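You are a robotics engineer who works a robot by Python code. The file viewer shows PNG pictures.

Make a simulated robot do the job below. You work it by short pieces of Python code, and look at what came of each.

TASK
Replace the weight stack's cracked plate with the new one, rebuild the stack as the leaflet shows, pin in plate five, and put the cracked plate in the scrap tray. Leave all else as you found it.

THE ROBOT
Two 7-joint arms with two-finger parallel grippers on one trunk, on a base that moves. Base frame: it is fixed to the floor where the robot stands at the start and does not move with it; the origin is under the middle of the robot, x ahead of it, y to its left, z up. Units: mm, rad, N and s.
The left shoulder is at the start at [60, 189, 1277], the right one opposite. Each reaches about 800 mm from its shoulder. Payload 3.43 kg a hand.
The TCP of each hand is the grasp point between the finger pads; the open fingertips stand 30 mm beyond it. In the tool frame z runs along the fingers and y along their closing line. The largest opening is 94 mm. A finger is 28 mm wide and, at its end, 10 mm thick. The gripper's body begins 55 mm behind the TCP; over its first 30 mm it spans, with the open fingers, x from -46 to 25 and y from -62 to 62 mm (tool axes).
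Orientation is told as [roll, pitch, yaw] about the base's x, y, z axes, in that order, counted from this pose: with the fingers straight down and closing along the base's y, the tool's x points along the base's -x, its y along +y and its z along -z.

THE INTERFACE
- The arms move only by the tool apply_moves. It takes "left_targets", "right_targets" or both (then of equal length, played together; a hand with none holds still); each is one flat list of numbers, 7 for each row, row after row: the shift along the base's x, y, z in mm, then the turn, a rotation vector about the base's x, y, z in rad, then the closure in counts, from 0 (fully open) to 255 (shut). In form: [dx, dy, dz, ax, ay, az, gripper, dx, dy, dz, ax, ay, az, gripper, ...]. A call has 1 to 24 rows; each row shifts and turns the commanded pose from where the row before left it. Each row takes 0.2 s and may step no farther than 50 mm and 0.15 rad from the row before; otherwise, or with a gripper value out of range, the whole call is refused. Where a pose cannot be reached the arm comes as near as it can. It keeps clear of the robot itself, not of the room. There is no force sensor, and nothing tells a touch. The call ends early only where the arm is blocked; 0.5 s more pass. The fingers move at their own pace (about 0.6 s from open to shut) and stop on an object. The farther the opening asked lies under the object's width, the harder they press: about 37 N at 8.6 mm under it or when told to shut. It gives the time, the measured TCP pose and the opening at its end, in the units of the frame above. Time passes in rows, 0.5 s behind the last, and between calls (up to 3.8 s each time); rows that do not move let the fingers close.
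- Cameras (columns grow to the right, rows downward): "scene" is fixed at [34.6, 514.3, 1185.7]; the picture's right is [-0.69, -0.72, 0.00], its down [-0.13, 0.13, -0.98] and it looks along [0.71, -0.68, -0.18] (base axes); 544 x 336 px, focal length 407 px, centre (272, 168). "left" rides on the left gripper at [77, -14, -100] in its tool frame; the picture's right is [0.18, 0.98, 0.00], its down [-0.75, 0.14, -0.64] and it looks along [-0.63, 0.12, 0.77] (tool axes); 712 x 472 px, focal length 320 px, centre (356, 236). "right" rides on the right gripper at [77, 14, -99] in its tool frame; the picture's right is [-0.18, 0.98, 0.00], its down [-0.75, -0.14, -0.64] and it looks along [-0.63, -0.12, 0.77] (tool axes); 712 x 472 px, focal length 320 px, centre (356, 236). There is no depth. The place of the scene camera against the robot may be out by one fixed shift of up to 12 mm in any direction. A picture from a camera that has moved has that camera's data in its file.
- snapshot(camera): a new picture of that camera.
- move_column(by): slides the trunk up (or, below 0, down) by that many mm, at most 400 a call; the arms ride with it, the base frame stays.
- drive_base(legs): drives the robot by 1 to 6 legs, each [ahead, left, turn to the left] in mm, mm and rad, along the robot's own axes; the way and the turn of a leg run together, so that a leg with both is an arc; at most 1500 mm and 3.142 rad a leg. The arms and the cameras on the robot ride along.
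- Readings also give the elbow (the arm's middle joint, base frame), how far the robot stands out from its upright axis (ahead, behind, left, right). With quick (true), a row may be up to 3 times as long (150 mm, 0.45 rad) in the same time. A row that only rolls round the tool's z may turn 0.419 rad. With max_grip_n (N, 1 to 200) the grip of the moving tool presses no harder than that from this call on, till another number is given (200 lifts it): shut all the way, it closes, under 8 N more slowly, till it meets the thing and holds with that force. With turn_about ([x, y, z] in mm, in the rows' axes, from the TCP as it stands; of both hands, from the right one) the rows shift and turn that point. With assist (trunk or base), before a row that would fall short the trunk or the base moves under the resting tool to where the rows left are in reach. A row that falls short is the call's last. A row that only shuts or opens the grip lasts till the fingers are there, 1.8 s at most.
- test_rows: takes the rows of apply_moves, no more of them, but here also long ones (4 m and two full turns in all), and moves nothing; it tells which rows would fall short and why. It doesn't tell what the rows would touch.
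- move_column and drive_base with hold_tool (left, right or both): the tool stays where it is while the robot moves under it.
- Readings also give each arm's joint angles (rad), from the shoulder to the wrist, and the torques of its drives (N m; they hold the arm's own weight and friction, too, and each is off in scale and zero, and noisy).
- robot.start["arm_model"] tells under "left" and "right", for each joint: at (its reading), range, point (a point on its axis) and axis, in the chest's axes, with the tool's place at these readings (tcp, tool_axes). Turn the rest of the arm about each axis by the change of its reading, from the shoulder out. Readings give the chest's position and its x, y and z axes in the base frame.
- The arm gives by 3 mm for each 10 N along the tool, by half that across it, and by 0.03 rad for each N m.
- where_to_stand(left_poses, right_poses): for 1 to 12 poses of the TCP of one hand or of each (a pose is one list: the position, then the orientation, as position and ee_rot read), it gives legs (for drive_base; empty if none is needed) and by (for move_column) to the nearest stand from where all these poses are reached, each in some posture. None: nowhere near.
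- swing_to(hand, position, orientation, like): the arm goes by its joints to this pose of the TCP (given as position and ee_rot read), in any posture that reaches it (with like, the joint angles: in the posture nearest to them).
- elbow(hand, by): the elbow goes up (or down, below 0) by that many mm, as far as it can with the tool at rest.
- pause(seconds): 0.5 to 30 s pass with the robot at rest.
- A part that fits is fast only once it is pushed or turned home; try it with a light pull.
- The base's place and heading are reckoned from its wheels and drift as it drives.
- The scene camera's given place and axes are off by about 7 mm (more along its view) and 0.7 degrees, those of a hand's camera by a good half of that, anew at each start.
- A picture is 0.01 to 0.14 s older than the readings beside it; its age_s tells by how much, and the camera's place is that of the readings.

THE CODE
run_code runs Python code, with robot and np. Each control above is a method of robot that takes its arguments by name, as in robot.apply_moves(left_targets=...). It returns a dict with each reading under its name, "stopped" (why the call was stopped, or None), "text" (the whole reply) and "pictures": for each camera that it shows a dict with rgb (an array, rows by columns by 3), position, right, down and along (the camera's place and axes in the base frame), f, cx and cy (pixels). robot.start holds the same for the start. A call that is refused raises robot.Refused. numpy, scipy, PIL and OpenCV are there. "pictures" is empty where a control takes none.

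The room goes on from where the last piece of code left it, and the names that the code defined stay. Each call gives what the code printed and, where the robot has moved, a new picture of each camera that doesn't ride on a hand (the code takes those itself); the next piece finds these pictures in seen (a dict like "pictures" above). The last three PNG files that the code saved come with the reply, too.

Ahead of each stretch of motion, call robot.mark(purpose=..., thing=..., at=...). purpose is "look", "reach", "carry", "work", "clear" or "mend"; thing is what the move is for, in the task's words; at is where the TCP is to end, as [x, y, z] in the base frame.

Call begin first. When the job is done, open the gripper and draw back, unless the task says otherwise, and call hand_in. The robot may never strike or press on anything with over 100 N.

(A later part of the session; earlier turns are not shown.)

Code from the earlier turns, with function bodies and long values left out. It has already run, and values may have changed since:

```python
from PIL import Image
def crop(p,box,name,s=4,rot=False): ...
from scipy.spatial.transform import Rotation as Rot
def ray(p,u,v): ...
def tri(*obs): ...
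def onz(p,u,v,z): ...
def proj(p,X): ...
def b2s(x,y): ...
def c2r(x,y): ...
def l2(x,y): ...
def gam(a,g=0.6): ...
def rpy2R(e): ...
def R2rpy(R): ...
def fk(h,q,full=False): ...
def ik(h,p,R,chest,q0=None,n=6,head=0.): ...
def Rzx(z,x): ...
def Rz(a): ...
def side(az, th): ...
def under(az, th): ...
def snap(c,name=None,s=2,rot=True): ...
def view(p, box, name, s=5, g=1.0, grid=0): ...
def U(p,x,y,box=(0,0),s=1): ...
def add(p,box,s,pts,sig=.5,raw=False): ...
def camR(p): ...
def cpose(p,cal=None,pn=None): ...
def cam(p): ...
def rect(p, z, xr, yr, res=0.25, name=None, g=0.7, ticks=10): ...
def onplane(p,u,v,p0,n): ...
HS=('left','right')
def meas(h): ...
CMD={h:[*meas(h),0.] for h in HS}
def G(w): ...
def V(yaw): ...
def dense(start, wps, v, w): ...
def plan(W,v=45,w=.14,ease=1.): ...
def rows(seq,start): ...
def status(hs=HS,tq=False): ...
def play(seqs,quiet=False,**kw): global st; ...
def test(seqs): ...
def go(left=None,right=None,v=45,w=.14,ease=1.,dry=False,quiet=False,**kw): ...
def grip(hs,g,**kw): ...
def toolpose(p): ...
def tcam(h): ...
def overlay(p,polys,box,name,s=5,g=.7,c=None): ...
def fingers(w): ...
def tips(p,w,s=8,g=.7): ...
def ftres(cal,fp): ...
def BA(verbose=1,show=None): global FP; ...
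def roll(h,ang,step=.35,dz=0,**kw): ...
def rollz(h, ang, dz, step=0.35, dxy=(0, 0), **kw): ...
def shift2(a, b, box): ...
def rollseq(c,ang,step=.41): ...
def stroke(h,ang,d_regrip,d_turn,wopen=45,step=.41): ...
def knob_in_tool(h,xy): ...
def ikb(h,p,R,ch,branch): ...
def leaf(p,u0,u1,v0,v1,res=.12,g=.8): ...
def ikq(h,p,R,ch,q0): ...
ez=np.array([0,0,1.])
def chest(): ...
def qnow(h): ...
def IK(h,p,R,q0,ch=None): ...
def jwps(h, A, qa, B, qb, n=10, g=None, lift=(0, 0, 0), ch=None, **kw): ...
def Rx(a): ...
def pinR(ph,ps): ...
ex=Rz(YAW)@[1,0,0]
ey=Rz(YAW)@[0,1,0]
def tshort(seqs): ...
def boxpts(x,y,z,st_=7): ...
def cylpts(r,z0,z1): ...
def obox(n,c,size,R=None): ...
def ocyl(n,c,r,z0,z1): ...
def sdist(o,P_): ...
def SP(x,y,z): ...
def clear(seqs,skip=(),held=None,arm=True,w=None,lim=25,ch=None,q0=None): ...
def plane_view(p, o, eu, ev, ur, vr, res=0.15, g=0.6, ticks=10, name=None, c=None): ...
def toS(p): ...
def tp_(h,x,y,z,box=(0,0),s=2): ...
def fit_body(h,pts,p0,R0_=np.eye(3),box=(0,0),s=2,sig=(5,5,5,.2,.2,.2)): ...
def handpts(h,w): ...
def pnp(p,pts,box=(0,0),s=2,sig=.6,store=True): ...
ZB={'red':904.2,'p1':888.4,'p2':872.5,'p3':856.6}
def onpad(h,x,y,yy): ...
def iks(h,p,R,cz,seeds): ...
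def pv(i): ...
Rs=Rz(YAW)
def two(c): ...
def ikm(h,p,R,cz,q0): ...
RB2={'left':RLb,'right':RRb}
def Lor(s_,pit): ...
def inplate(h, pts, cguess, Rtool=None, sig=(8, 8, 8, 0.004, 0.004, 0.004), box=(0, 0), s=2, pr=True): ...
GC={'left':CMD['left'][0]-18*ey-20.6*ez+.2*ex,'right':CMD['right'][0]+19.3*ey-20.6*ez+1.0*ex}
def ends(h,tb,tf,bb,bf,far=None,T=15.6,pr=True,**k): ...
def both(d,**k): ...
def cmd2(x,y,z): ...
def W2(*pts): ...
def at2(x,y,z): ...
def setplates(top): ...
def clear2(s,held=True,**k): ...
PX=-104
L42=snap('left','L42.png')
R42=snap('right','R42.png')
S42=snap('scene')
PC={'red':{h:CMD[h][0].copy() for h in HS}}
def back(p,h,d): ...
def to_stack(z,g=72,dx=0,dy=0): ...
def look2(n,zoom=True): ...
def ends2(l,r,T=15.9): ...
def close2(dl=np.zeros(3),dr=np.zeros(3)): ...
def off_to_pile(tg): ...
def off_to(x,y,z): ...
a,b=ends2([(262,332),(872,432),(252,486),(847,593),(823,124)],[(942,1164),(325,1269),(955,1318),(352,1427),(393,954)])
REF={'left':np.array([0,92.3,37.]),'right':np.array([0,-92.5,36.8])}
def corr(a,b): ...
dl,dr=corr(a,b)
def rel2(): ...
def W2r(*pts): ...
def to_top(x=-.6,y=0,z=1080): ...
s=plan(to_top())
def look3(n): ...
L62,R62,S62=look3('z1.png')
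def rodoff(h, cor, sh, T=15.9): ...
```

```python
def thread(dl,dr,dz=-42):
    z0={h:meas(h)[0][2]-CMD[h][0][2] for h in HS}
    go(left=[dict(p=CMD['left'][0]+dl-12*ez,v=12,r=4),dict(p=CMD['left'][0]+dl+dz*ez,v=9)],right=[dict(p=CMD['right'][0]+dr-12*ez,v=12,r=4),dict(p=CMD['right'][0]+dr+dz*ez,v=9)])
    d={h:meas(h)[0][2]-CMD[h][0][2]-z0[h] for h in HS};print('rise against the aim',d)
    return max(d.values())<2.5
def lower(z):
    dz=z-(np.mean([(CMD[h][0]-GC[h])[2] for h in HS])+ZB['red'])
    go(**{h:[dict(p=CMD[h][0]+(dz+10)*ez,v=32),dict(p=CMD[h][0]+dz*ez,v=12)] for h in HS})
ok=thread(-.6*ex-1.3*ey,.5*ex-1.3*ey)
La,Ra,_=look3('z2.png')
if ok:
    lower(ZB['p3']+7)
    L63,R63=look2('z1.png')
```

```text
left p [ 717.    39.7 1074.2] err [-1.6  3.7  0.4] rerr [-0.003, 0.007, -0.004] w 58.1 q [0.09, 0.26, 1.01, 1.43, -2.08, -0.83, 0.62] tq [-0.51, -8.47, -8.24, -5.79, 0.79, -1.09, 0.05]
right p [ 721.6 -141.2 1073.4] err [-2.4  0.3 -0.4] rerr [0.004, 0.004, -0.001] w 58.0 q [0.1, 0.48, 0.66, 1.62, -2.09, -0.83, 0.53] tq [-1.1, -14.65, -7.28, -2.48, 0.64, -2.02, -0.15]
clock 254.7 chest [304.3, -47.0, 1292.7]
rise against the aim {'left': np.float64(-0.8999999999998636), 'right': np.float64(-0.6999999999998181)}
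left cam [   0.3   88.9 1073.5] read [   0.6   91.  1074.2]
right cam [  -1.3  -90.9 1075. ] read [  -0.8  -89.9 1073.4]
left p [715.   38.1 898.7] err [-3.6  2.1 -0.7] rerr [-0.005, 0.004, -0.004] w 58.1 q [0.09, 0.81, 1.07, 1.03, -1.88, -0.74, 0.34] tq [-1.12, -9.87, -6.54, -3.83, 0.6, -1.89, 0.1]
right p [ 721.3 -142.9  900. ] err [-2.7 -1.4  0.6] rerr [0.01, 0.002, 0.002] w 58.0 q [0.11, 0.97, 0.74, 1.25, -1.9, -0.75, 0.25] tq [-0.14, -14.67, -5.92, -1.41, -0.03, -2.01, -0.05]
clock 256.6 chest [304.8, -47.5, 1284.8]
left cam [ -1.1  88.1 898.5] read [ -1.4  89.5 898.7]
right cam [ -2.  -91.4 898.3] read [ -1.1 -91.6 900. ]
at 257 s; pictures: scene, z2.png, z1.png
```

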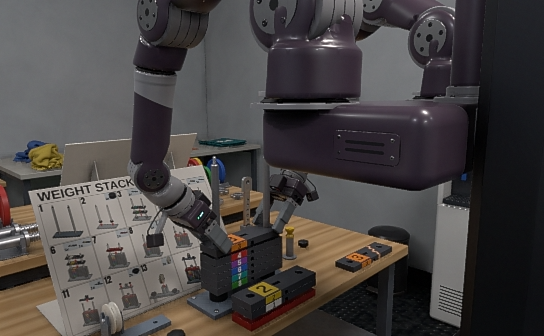

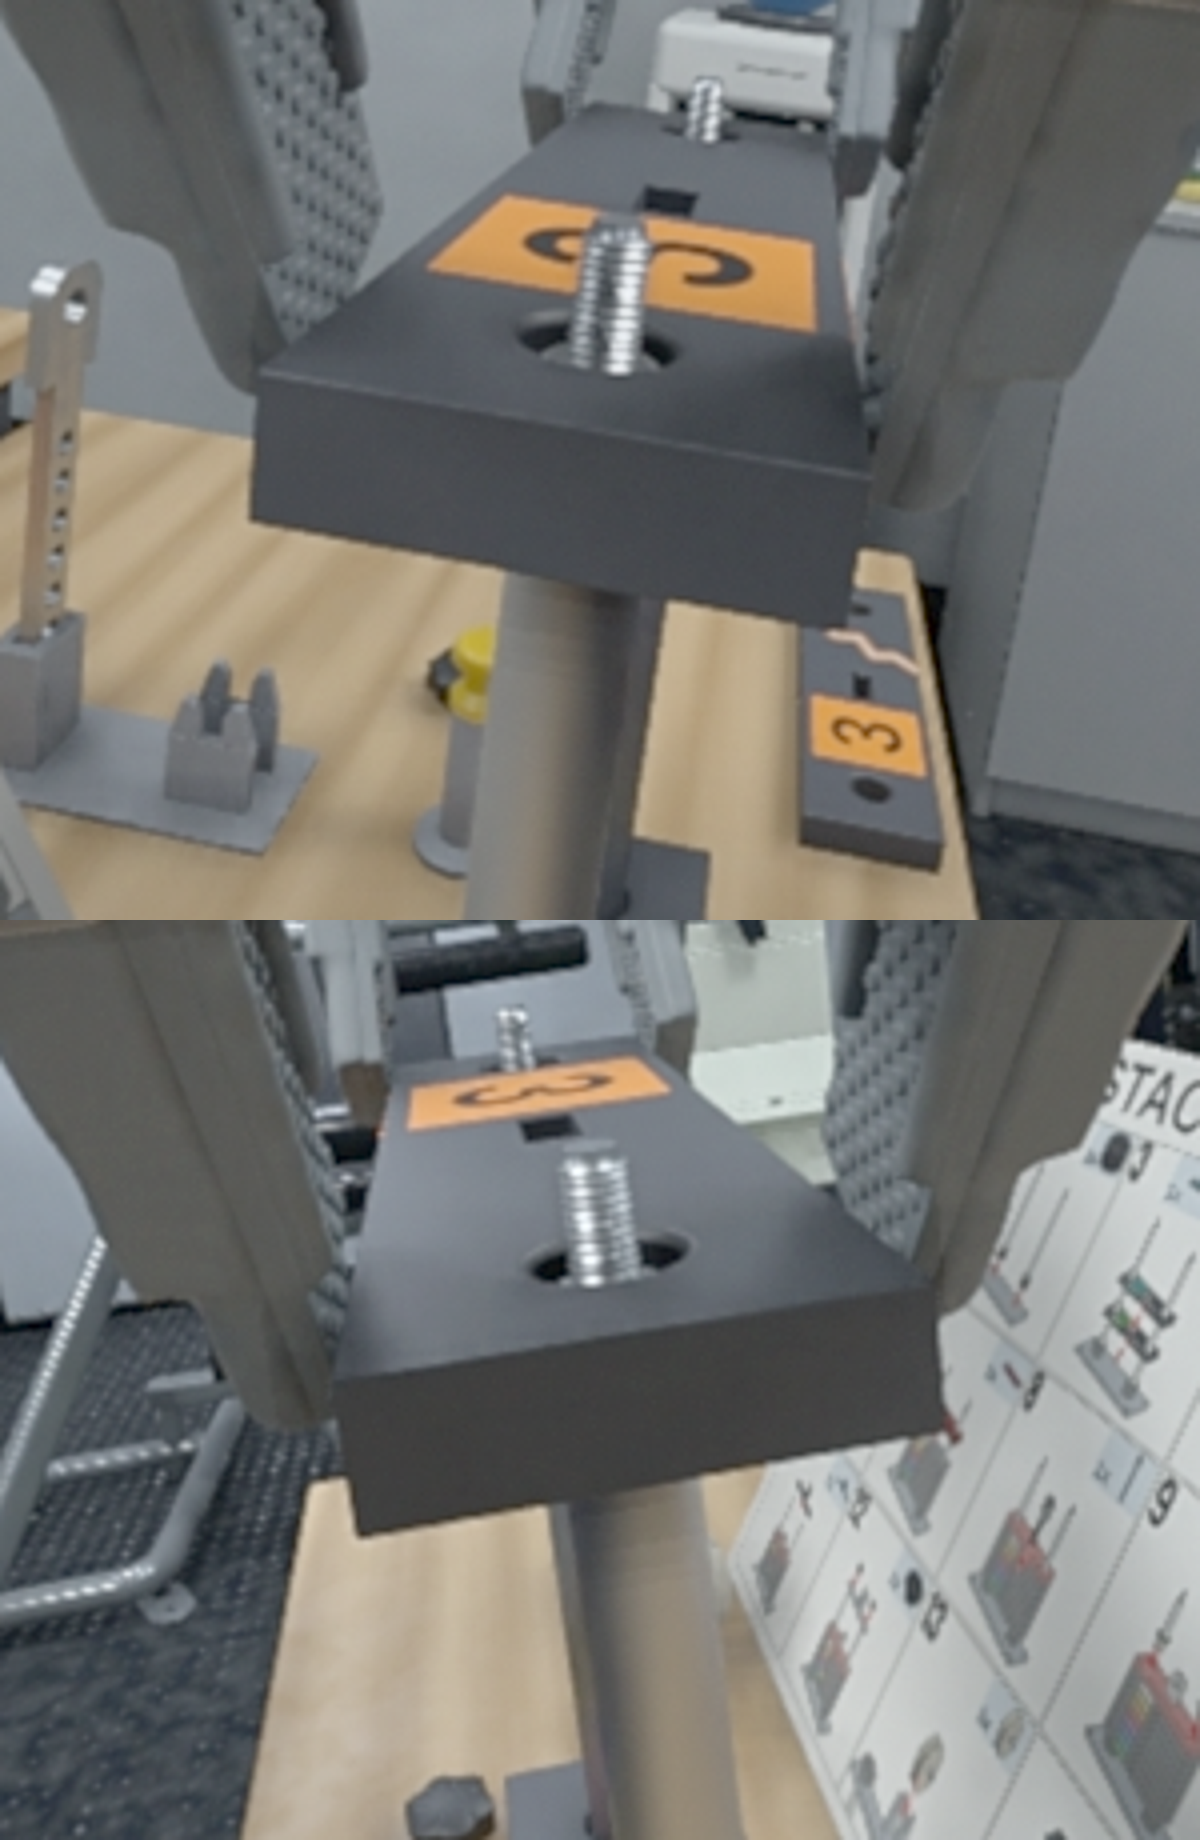

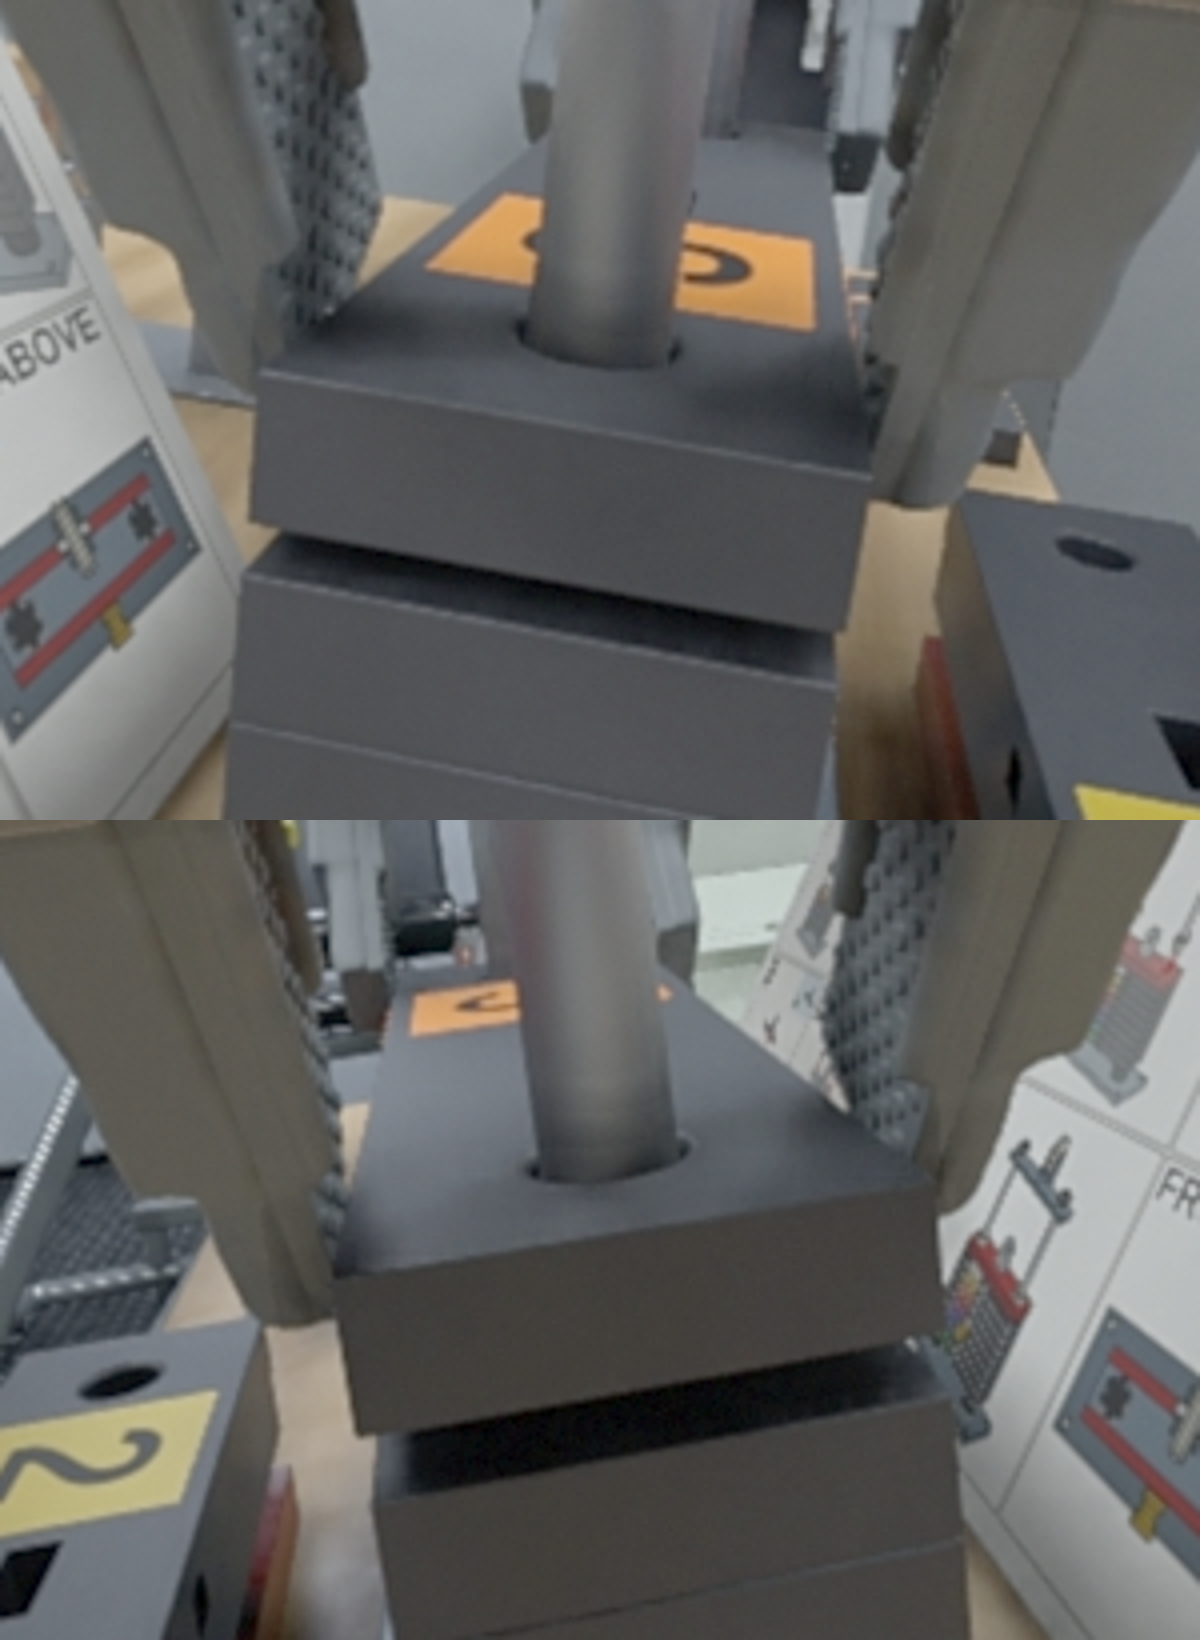

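```python
def below(h,cor,low,T=15.9,dy0=820):
    # the lower plate's top end corners (back, front) in the held plate's frame, taking their y as +-100
    sg=1 if h=='left' else -1;dy=0 if h=='left' else dy0
    P_=[(29,sg*100,T),(-29,sg*100,T),(29,sg*100,0),(-29,sg*100,0),(-29,-sg*100,T)]
    pts=[(a,(x,y-dy)) for a,(x,y) in zip(P_,cor)]
    Q0=RB2[h].T@Rs;p,rv,e=fit_body(h,pts,-Q0@REF[h],Q0,box=(200,195),s=4,sig=(8,8,8,.004,.004,.004));Q=Rot.from_rotvec(rv).as_matrix()@Q0
    r=[Q.T@(onplane(tcam(h),712-200-x/4,472-195-(y-dy)/4,p+Q@[0,sg*100,0],Q[:,1])-p) for x,y in low]
    wd=r[0][0]-r[1][0];print(h,'lower corners',r,'centre %.2f width %.2f'%((r[0][0]+r[1][0])/2,wd));return (r[0]+r[1])/2,wd
a,wa=below('left',[(259,372),(871,475),(250,521),(848,631),(829,135)],[(243,573),(835,686)])
b,wb=below('right',[(937,1178),(334,1278),(946,1331),(357,1436),(395,975)],[(952,1393),(375,1501)])
dy=1.0
go(left=[dict(p=CMD['left'][0]+a[0]*ex+dy*ey+(a[2]+.5-.9)*ez,v=5)],right=[dict(p=CMD['right'][0]+b[0]*ex+dy*ey+(b[2]-.5-.9)*ez,v=5)])
L64,R64=look2('z1.png')
```

```text
left lower corners [array([ 29.3, 100. ,  -5.4]), array([-28.9, 100. ,  -5.5])] centre 0.24 width 58.21
right lower corners [array([  29. , -100. ,   -6.7]), array([ -28.5, -100. ,   -6.6])] centre 0.25 width 57.51
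left p [716.2  38.6 893.5] err [-2.6  1.6 -0.1] rerr [0.005, 0.004, -0.002] w 58.1 q [0.08, 0.83, 1.07, 1.02, -1.88, -0.74, 0.34] tq [0.06, -9.72, -6.85, -4.2, 0.46, -2.33, 0.14]
right p [ 721.8 -141.7  892.7] err [-2.4 -1.2  1.3] rerr [0.012, -0.0, 0.002] w 58.0 q [0.1, 1.0, 0.74, 1.23, -1.9, -0.75, 0.25] tq [-1.14, -13.28, -5.3, -1.31, 0.06, -0.97, -0.04]
clock 257.5 chest [304.1, -48.0, 1285.0]
left cam [  0.9  89.4 894. ] read [ -0.2  90.  893.5]
right cam [ -0.4 -91.3 893.8] read [ -0.6 -90.4 892.7]
at 258 s; pictures: scene, z1.png
```

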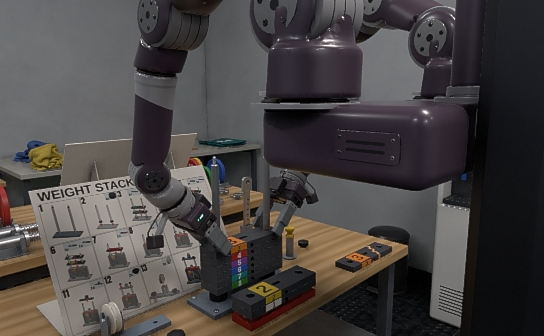

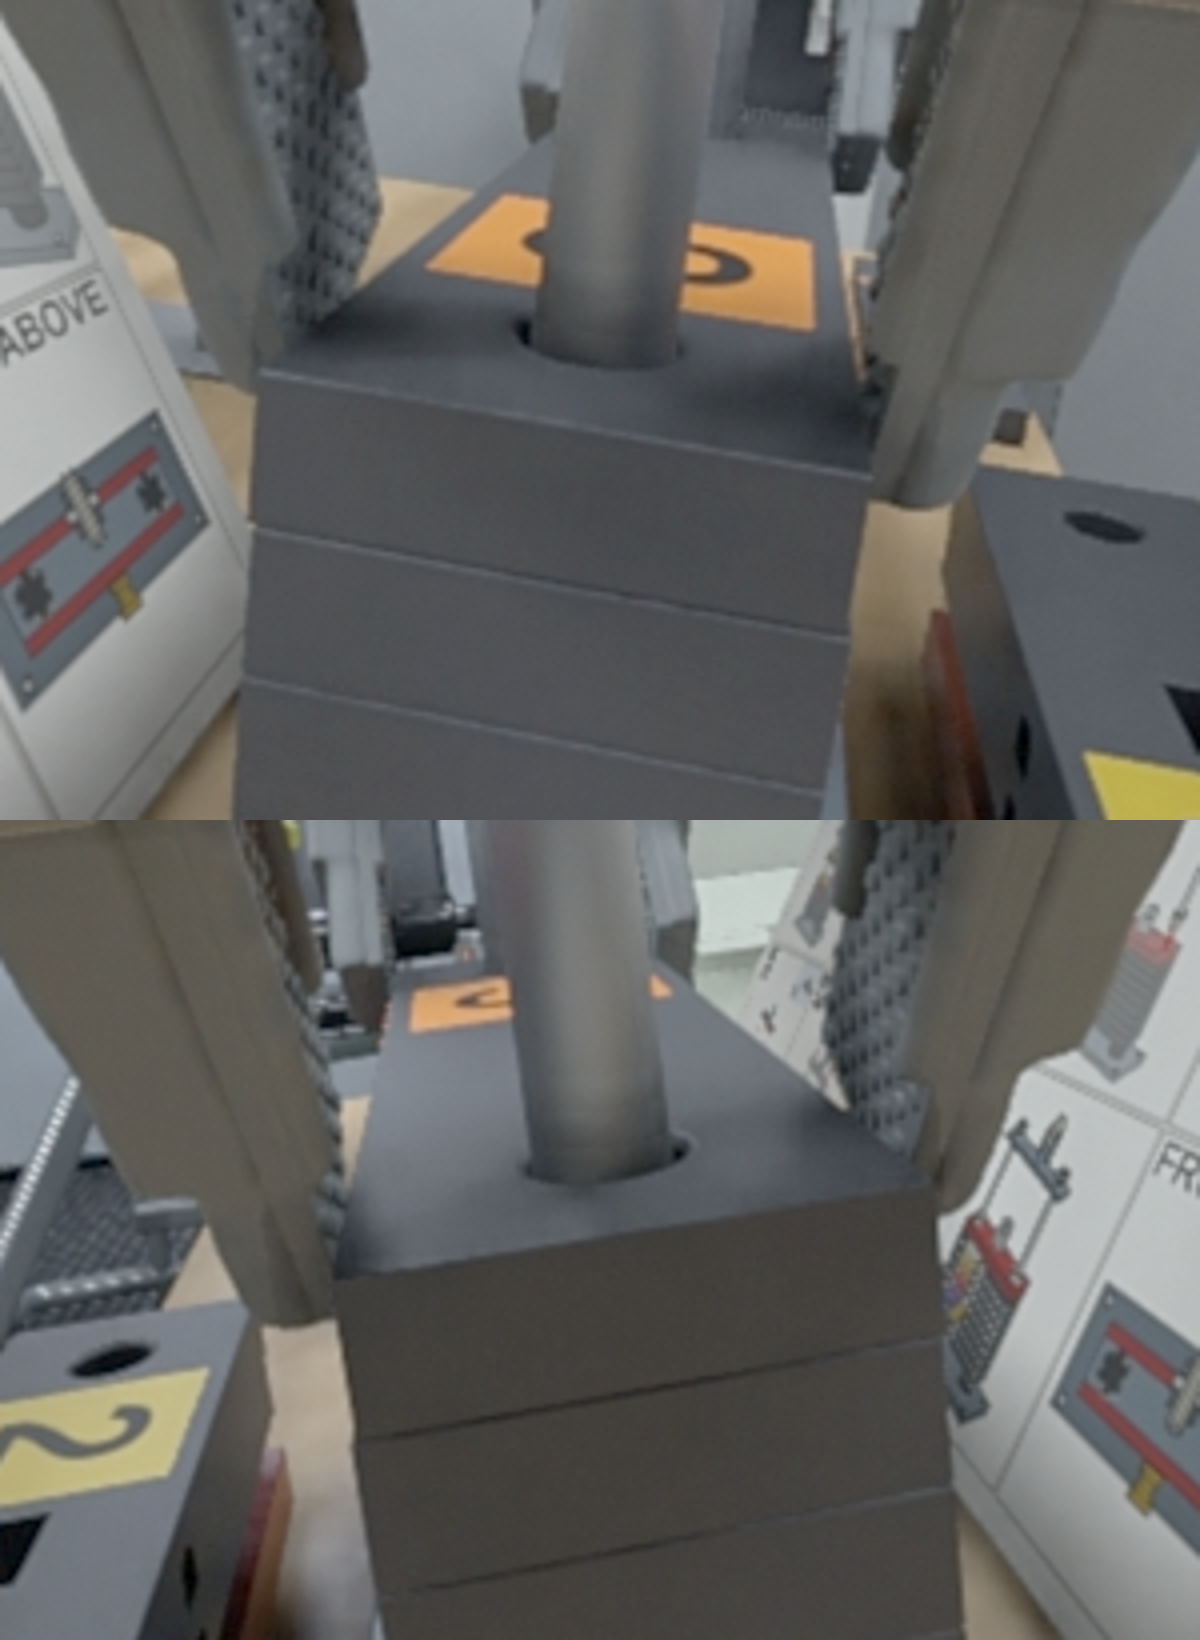

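```python
SEAT={'new':{h:CMD[h][0].copy() for h in HS}}
a,b=ends2([(263,337),(881,440),(255,495),(858,603),(826,122)],[(925,1177),(323,1279),(938,1330),(349,1438),(388,957)])
dl,dr=corr(a,b);print(dl,dr)
def to_pile(tg,g=70):
    W={}
    for h in HS:
        a=back(CMD[h][0],h,56);pr=back(tg[h],h,56)
        W[h]=[dict(p=a,r=20,v=26),dict(p=a+ex*(PX+16)+ez*2,r=40,v=40,g=G(g)),dict(p=pr,r=30),dict(p=back(tg[h],h,12),v=24),dict(p=tg[h],v=12)]
    return W
robot.mark(purpose='clear',thing='new plate',at=back(two(SP(0,0,ZB['p3']))['left'],'left',56).tolist())
grip(HS,G(72),quiet=True)
L65,R65=look2('z2.png')
setplates(ZB['p2'])
tg={'left':PC['p2']['left']+dl+.4*ez,'right':PC['p2']['right']+dr+1.2*ez}
s=plan(to_pile(tg));clear(s)
robot.mark(purpose='reach',thing='plate 2',at=at2(PX,0,780))
play(s)
L66,R66=look2('z1.png')
```

```text
left tcp in plate [ 0.2 92.  34.2] plate turn (stack axes) [0.0, 0.001, 0.004] res 0.6
right tcp in plate [  0.7 -92.5  36.3] plate turn (stack axes) [0.002, 0.001, 0.002] res 0.2
[-0.2  0.3  2.8] [-0.7 -0.1  0.5]
left cam [  0.2  89.7 893.5] read [ -1.   89.7 893.2]
right cam [ -2.3 -89.5 892. ] read [ -0.6 -89.  890.7]
left 10 rows; near: {'finger/pile': (3.5, 9), 'finger/plates': (4.7, 1), 'body/rodL': (10.1, 1), 'finger/rodL': (11.4, 4), 'body/plates': (22.4, 10)} ik 0.0 [0.1, 0.96, 1.34, 0.88, -1.59, -0.7, -0.06]
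right 10 rows; near: {'finger/pile': (3.8, 9), 'finger/plates': (5.1, 1), 'body/rodR': (11.1, 1), 'finger/rodR': (12.5, 4), 'body/plates': (22.7, 10)} ik 0.0 [0.15, 1.1, 1.01, 1.13, -1.62, -0.69, -0.17]
left p [612.6  36.2 815.8] err [-2.4  2.6 -0.4] rerr [0.0, 0.002, -0.001] w 70.3 q [0.11, 0.93, 1.35, 0.91, -1.59, -0.7, -0.07] tq [-0.44, -6.46, -3.26, -0.88, -0.04, -1.08, 0.02]
right p [ 618.2 -145.3  816.3] err [-2.3 -2.2  0.3] rerr [0.003, -0.001, 0.005] w 69.9 q [0.15, 1.09, 1.0, 1.18, -1.62, -0.69, -0.18] tq [-0.6, -10.87, -3.41, 0.23, -0.22, -0.83, 0.0]
clock 261.8 chest [303.4, -46.6, 1280.0]
left cam [-103.8   89.7  815.8] read [-103.9   91.   815.8]
right cam [-103.1  -90.8  816.8] read [-104.2  -90.6  816.3]
at 262 s; pictures: scene, z2.png, z1.png
```

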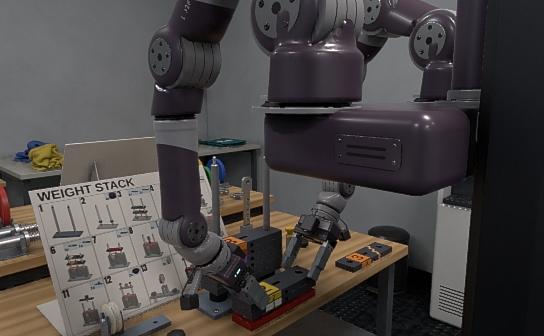

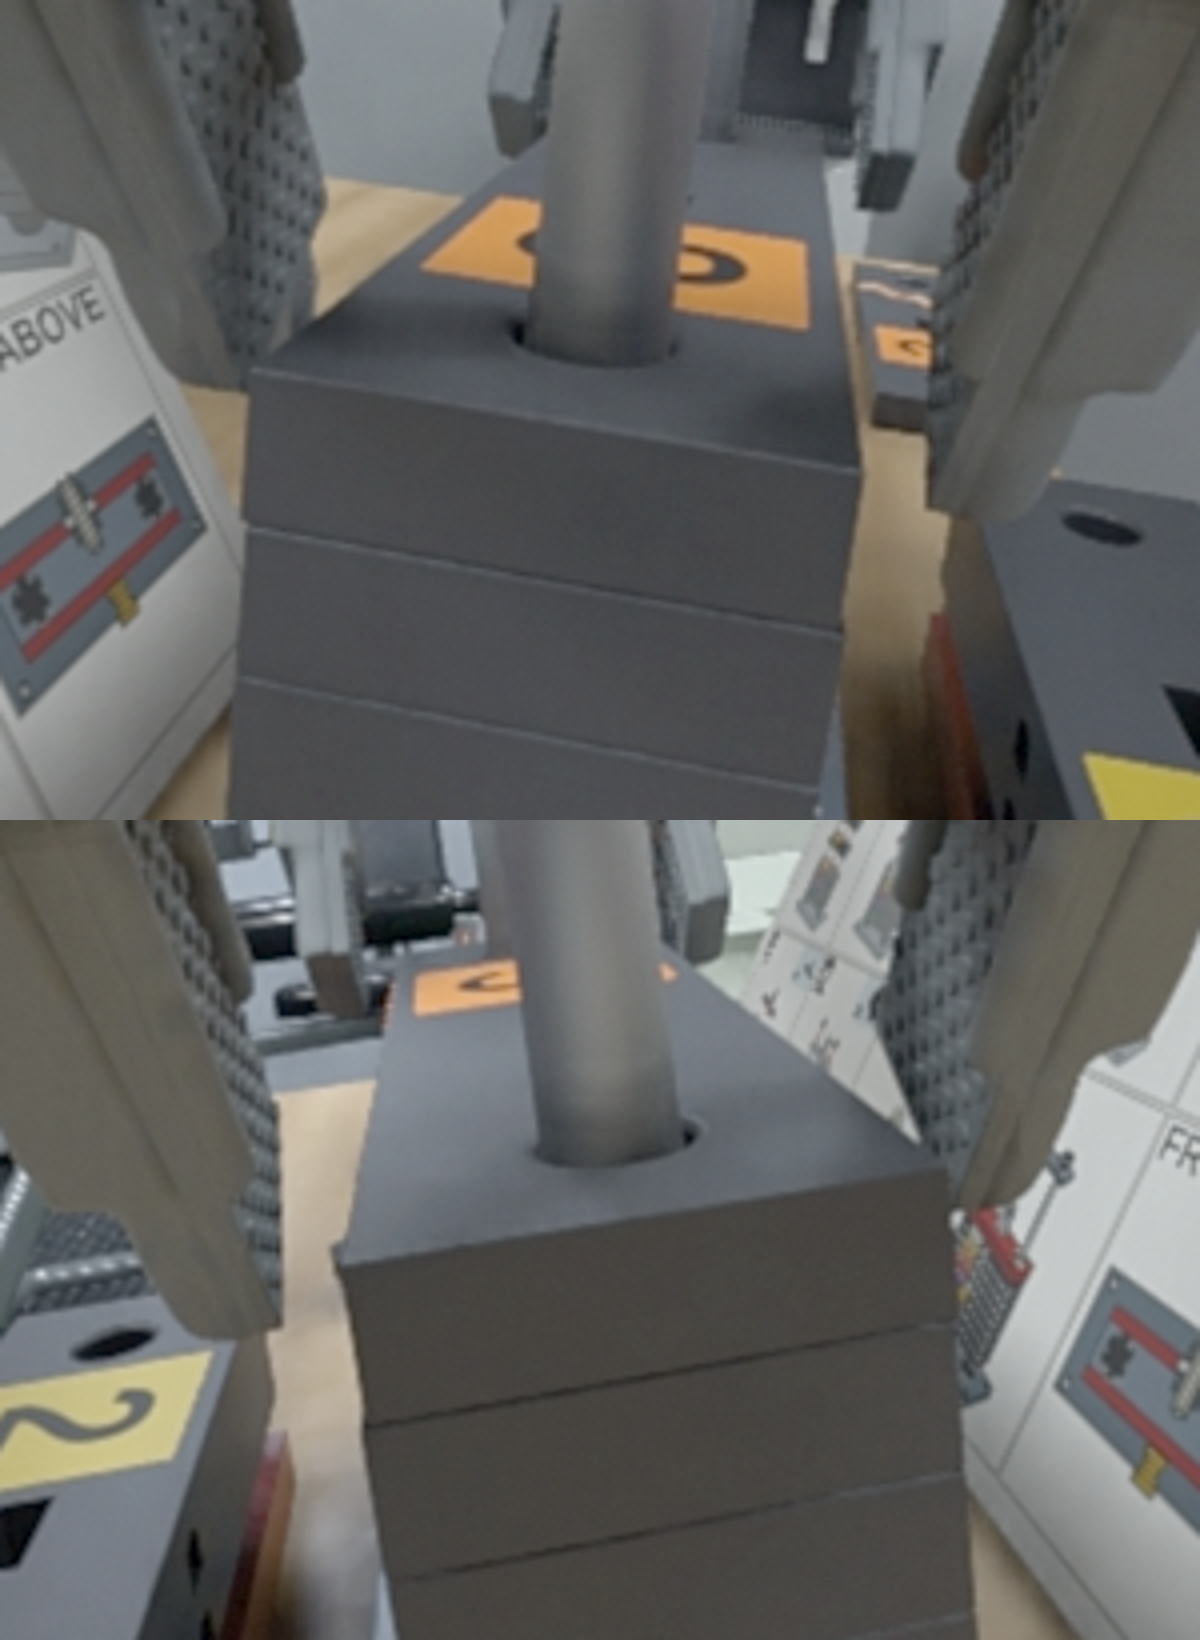

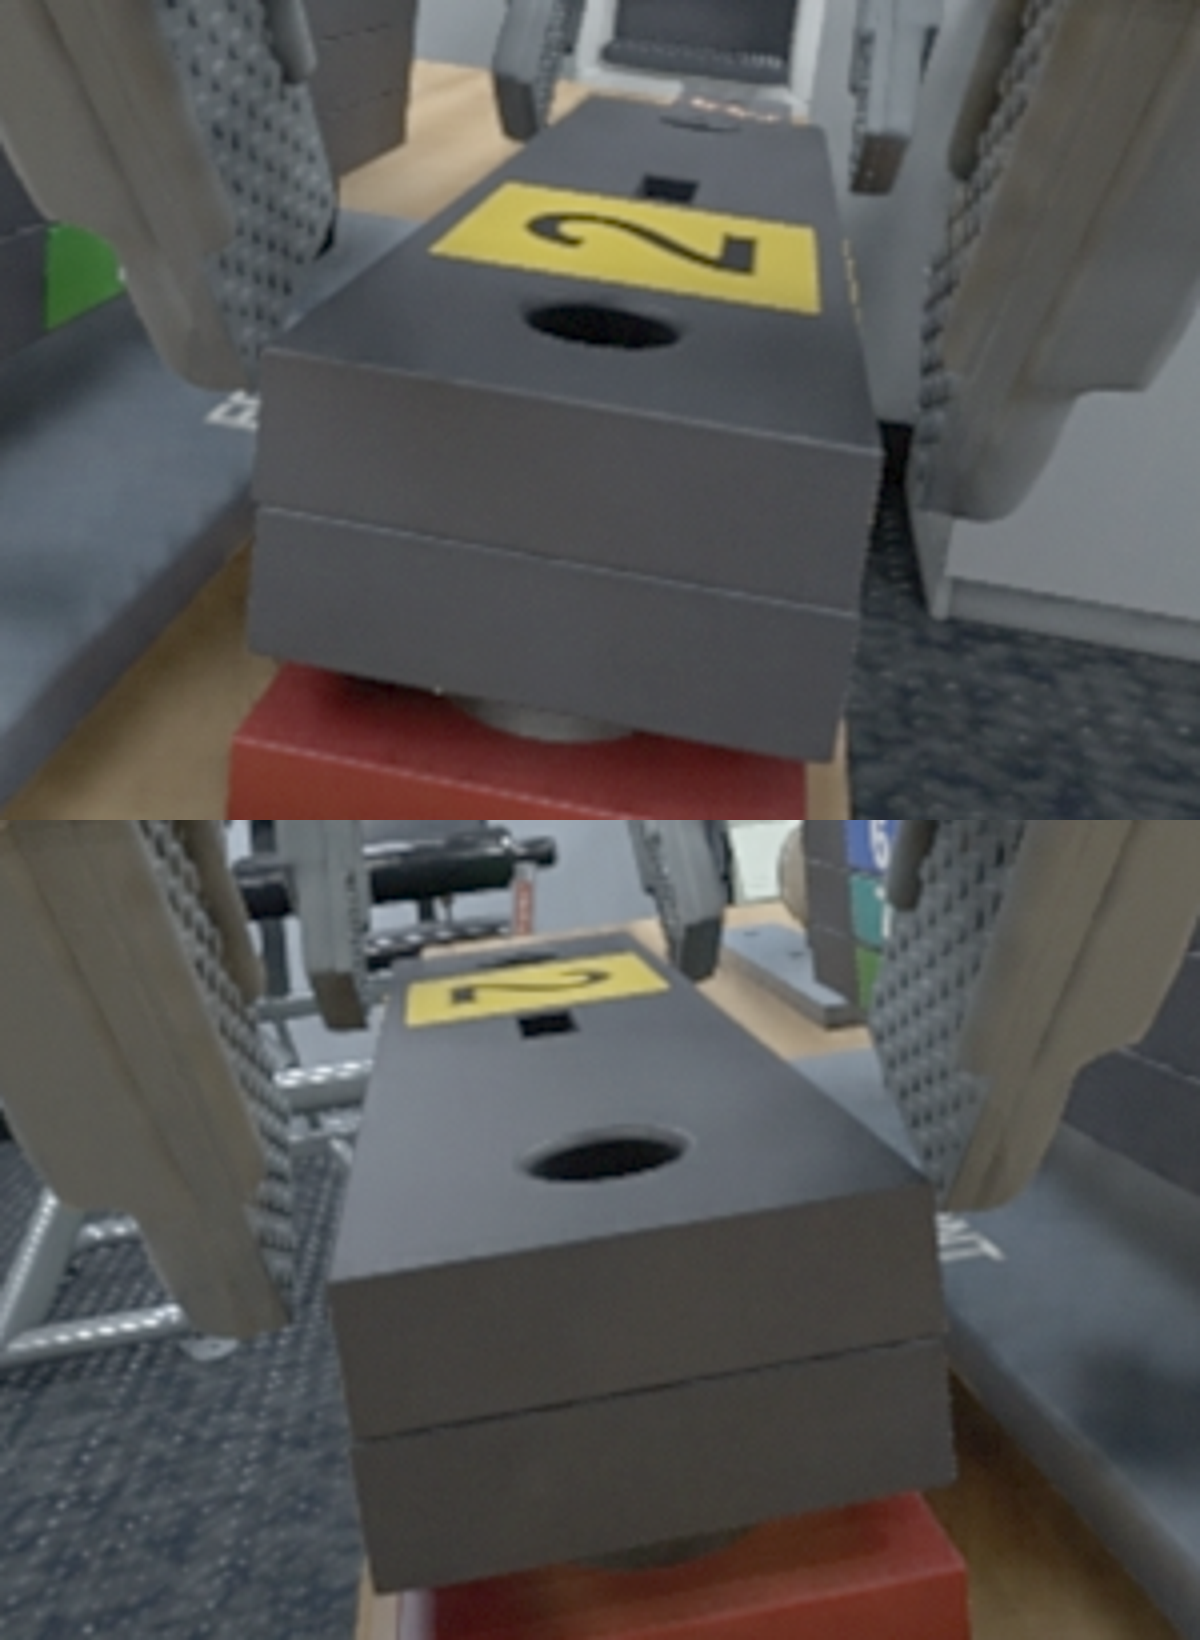

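```python
a,b=ends2([(266,350),(882,453),(256,503),(858,612),(826,128)],[(932,1182),(327,1284),(944,1333),(352,1442),(390,962)])
close2(-.4*ex+.8*ez,-.1*ex)
def to_top2(xl,xr,y):
    W=to_top(0,y)
    for h,x in (('left',xl),('right',xr)):
        for k in W[h][-2:]: k['p']=k['p']+x*ex
    return W
robot.mark(purpose='carry',thing='plate 2',at=at2(0,0,ZB['p2']))
print(rel2())
play(plan(to_top2(-1.4,-.4,-1.1)))
L67,R67,S67=look3('z1.png')
Image.fromarray(np.vstack([np.array(view(p,(185,128,275,185),None,12,.7)) for p in (S42,S67)])).save('z3.png')
```

```text
left tcp in plate [ 0.4 92.3 35.4] plate turn (stack axes) [0.001, 0.0, 0.004] res 0.6
right tcp in plate [  0.3 -92.   36.6] plate turn (stack axes) [-0.001, 0.001, 0.002] res 0.3
left p [612.4  36.2 816.2] err [-2.2  2.6 -0.8] rerr [0.003, 0.002, 0.002] w 57.7 q [0.1, 0.92, 1.36, 0.91, -1.58, -0.69, -0.08] tq [-1.29, -7.54, -3.23, -0.24, -0.02, -2.57, -0.08]
right p [ 617.9 -145.   815.8] err [-2.5 -1.9 -0.2] rerr [0.009, 0.0, 0.006] w 58.0 q [0.15, 1.09, 1.0, 1.18, -1.62, -0.69, -0.18] tq [-0.82, -11.38, -2.79, 0.8, -0.13, -0.93, 0.04]
clock 263.5 chest [303.6, -47.0, 1280.0]
{'left': array([-0. ,  0.2,  0. ]), 'right': array([ 0. , -0.2, -0. ])}
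left p [ 715.6   38.9 1119.1] err [-2.8  3.1  3.3] rerr [0.007, 0.002, 0.005] w 57.7 q [0.08, 0.16, 0.9, 1.55, -2.15, -0.87, 0.73] tq [-1.78, -7.41, -8.18, -5.76, 0.84, -2.66, 0.0]
right p [ 721.9 -141.7 1115.5] err [-1.8 -0.7 -0.3] rerr [0.002, 0.004, 0.002] w 58.0 q [0.1, 0.36, 0.63, 1.66, -2.17, -0.88, 0.65] tq [-1.42, -12.66, -7.73, -4.12, 1.25, -1.7, -0.03]
clock 266.5 chest [303.6, -46.8, 1288.5]
left cam [   0.1   90.2 1119.4] read [  -0.8   90.3 1119.1]
right cam [  -1.4  -90.8 1115.1] read [  -0.5  -90.4 1115.5]
at 267 s; pictures: scene, z1.png, z3.png
```

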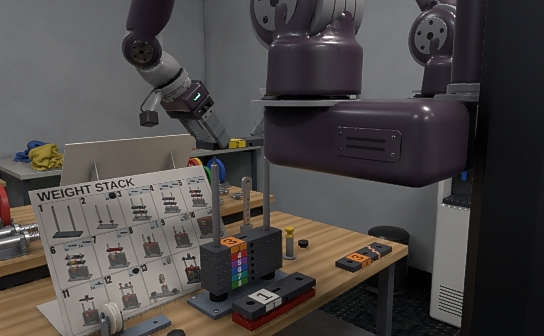

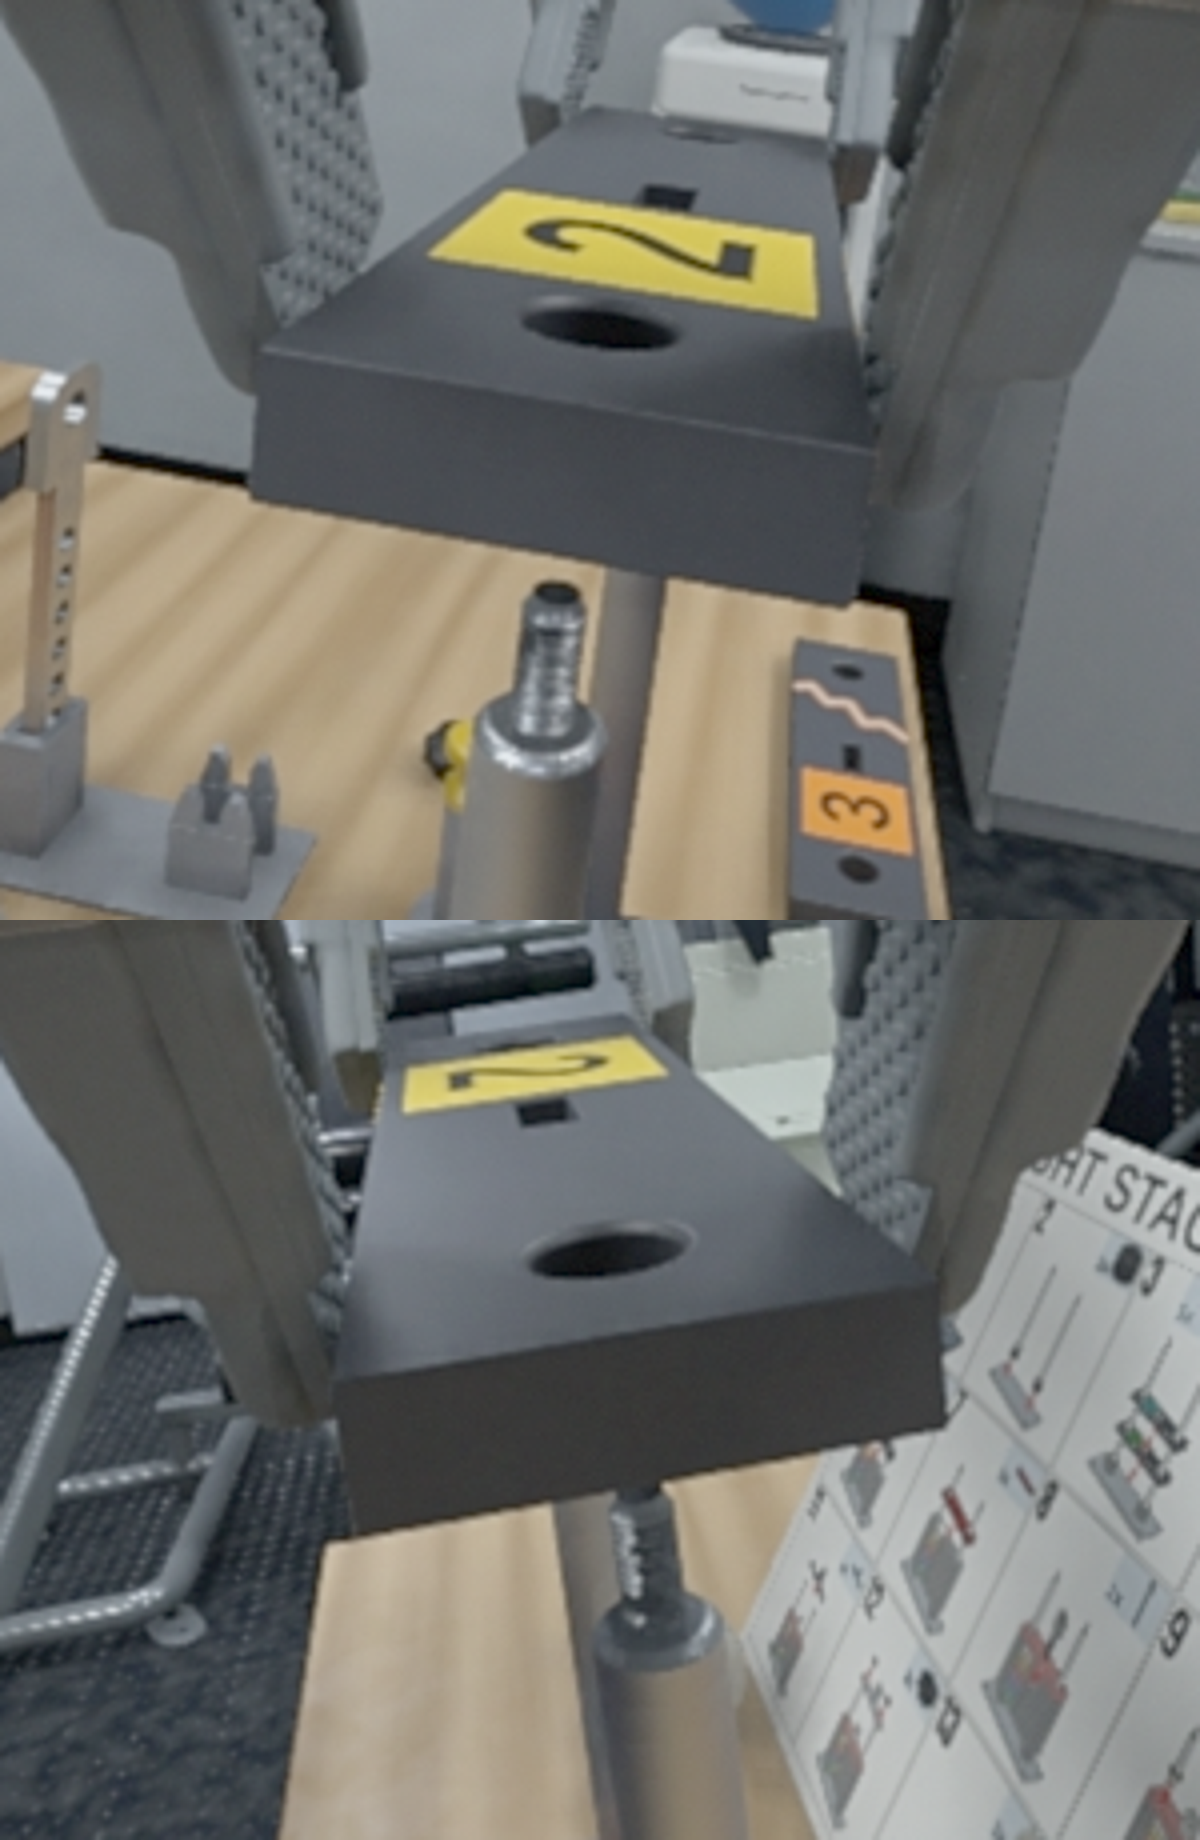

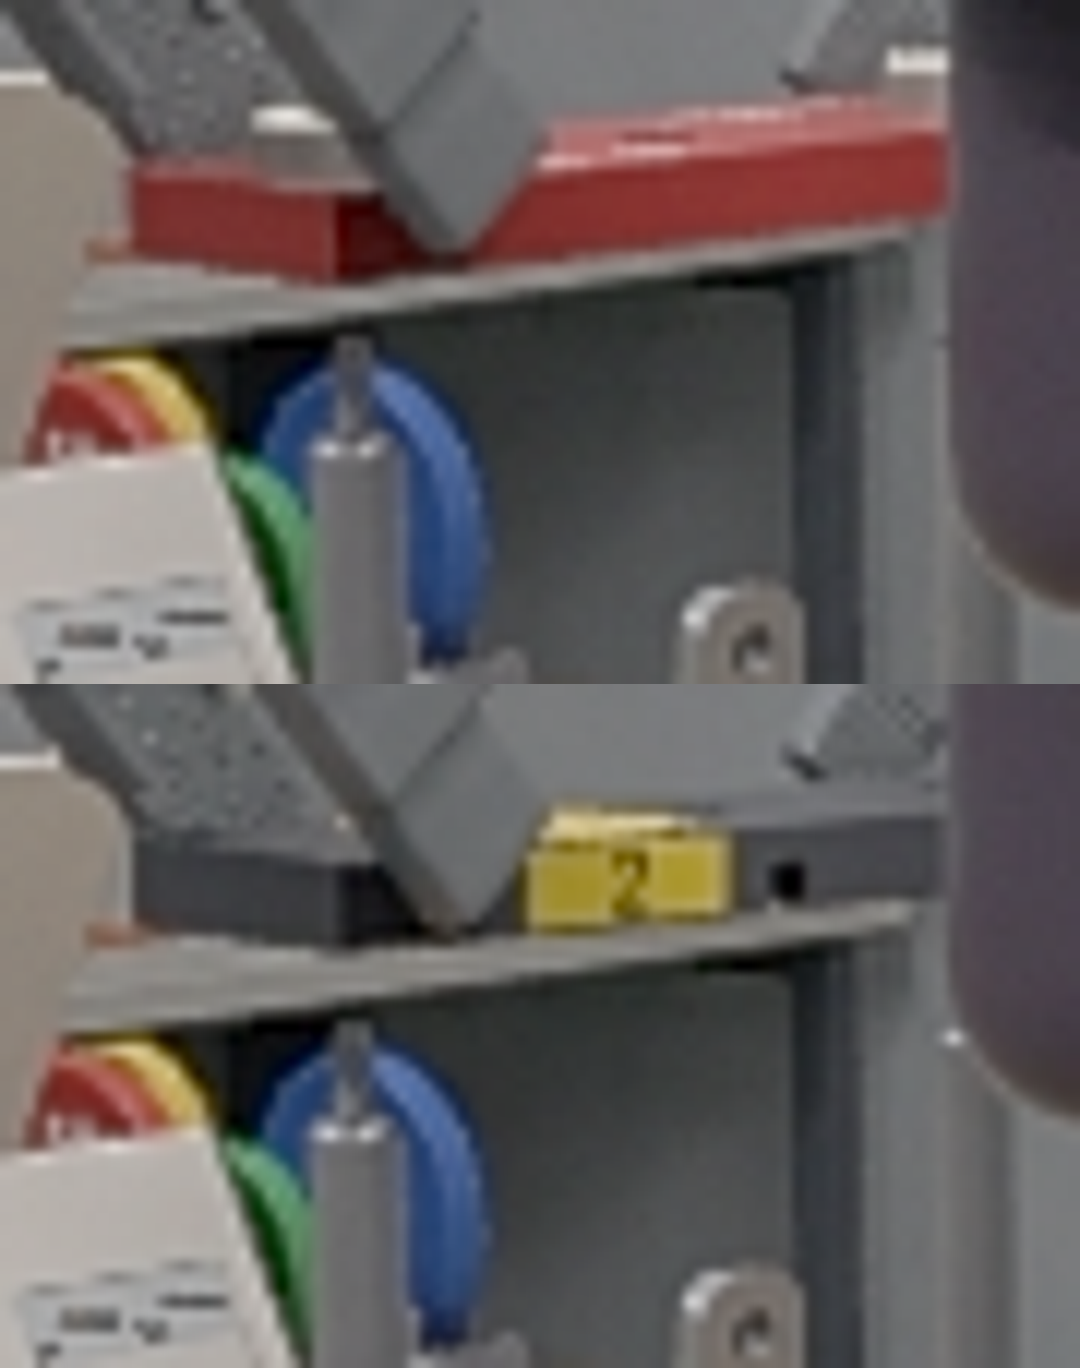

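```python
rl=rodoff('left',[(261,350),(875,452),(250,499),(852,607),(829,138)],(541,736));rr=rodoff('right',[(937,1275),(334,1379),(947,1426),(357,1537),(388,1045)],(660,1637))
assert abs(rl[0])<2.5 and abs(rr[0])<2.5
ok=thread((rl[0]-.4)*ex-4*ez,(rr[0]-.2)*ex)
La,Ra,_=look3('z2.png')
if ok:
    lower(ZB['p2']+6)
    L68,R68=look2('z1.png')
```

```text
left tcp [-0.2 92.8 35.4] shoulder in plate [  1.1  75.  -36.1]
right tcp [ -0.2 -91.6  36. ] shoulder in plate [  0.6 -75.  -34. ]
left p [ 716.3   38.  1072.3] err [-2.8  2.2  2.5] rerr [-0.006, 0.003, -0.002] w 57.7 q [0.09, 0.25, 0.96, 1.48, -2.09, -0.84, 0.63] tq [-1.29, -7.83, -7.64, -4.97, 0.57, -1.27, 0.16]
right p [ 722.  -141.  1073.2] err [-2.  -0.  -0.6] rerr [-0.006, 0.004, -0.001] w 58.0 q [0.1, 0.43, 0.67, 1.62, -2.12, -0.84, 0.57] tq [-0.47, -14.69, -7.88, -3.53, 1.18, -2.42, -0.15]
clock 268.1 chest [303.1, -47.7, 1280.5]
rise against the aim {'left': np.float64(-0.7999999999999545), 'right': np.float64(-0.2999999999999545)}
left cam [   0.9   88.8 1072.2] read [  -0.2   89.4 1072.3]
right cam [  -1.1  -90.6 1072.4] read [  -0.4  -89.7 1073.2]
left p [716.   38.1 914.6] err [-3.1  2.3  2.3] rerr [-0.004, 0.003, -0.002] w 57.7 q [0.09, 0.72, 1.06, 1.13, -1.89, -0.74, 0.35] tq [-0.97, -8.9, -6.67, -2.9, 0.37, -2.33, 0.04]
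right p [ 722.3 -142.2  915.3] err [-1.7 -1.2 -1. ] rerr [0.009, 0.003, 0.003] w 58.0 q [0.1, 0.87, 0.77, 1.3, -1.93, -0.76, 0.3] tq [-0.47, -16.67, -7.38, -2.82, 0.93, -1.5, -0.09]
clock 269.7 chest [304.0, -48.2, 1274.8]
left cam [  0.9  89.8 914.4] read [ -0.4  89.5 914.6]
right cam [ -0.5 -91.2 914.8] read [ -0.1 -90.9 915.3]
at 270 s; pictures: scene, z2.png, z1.png
```

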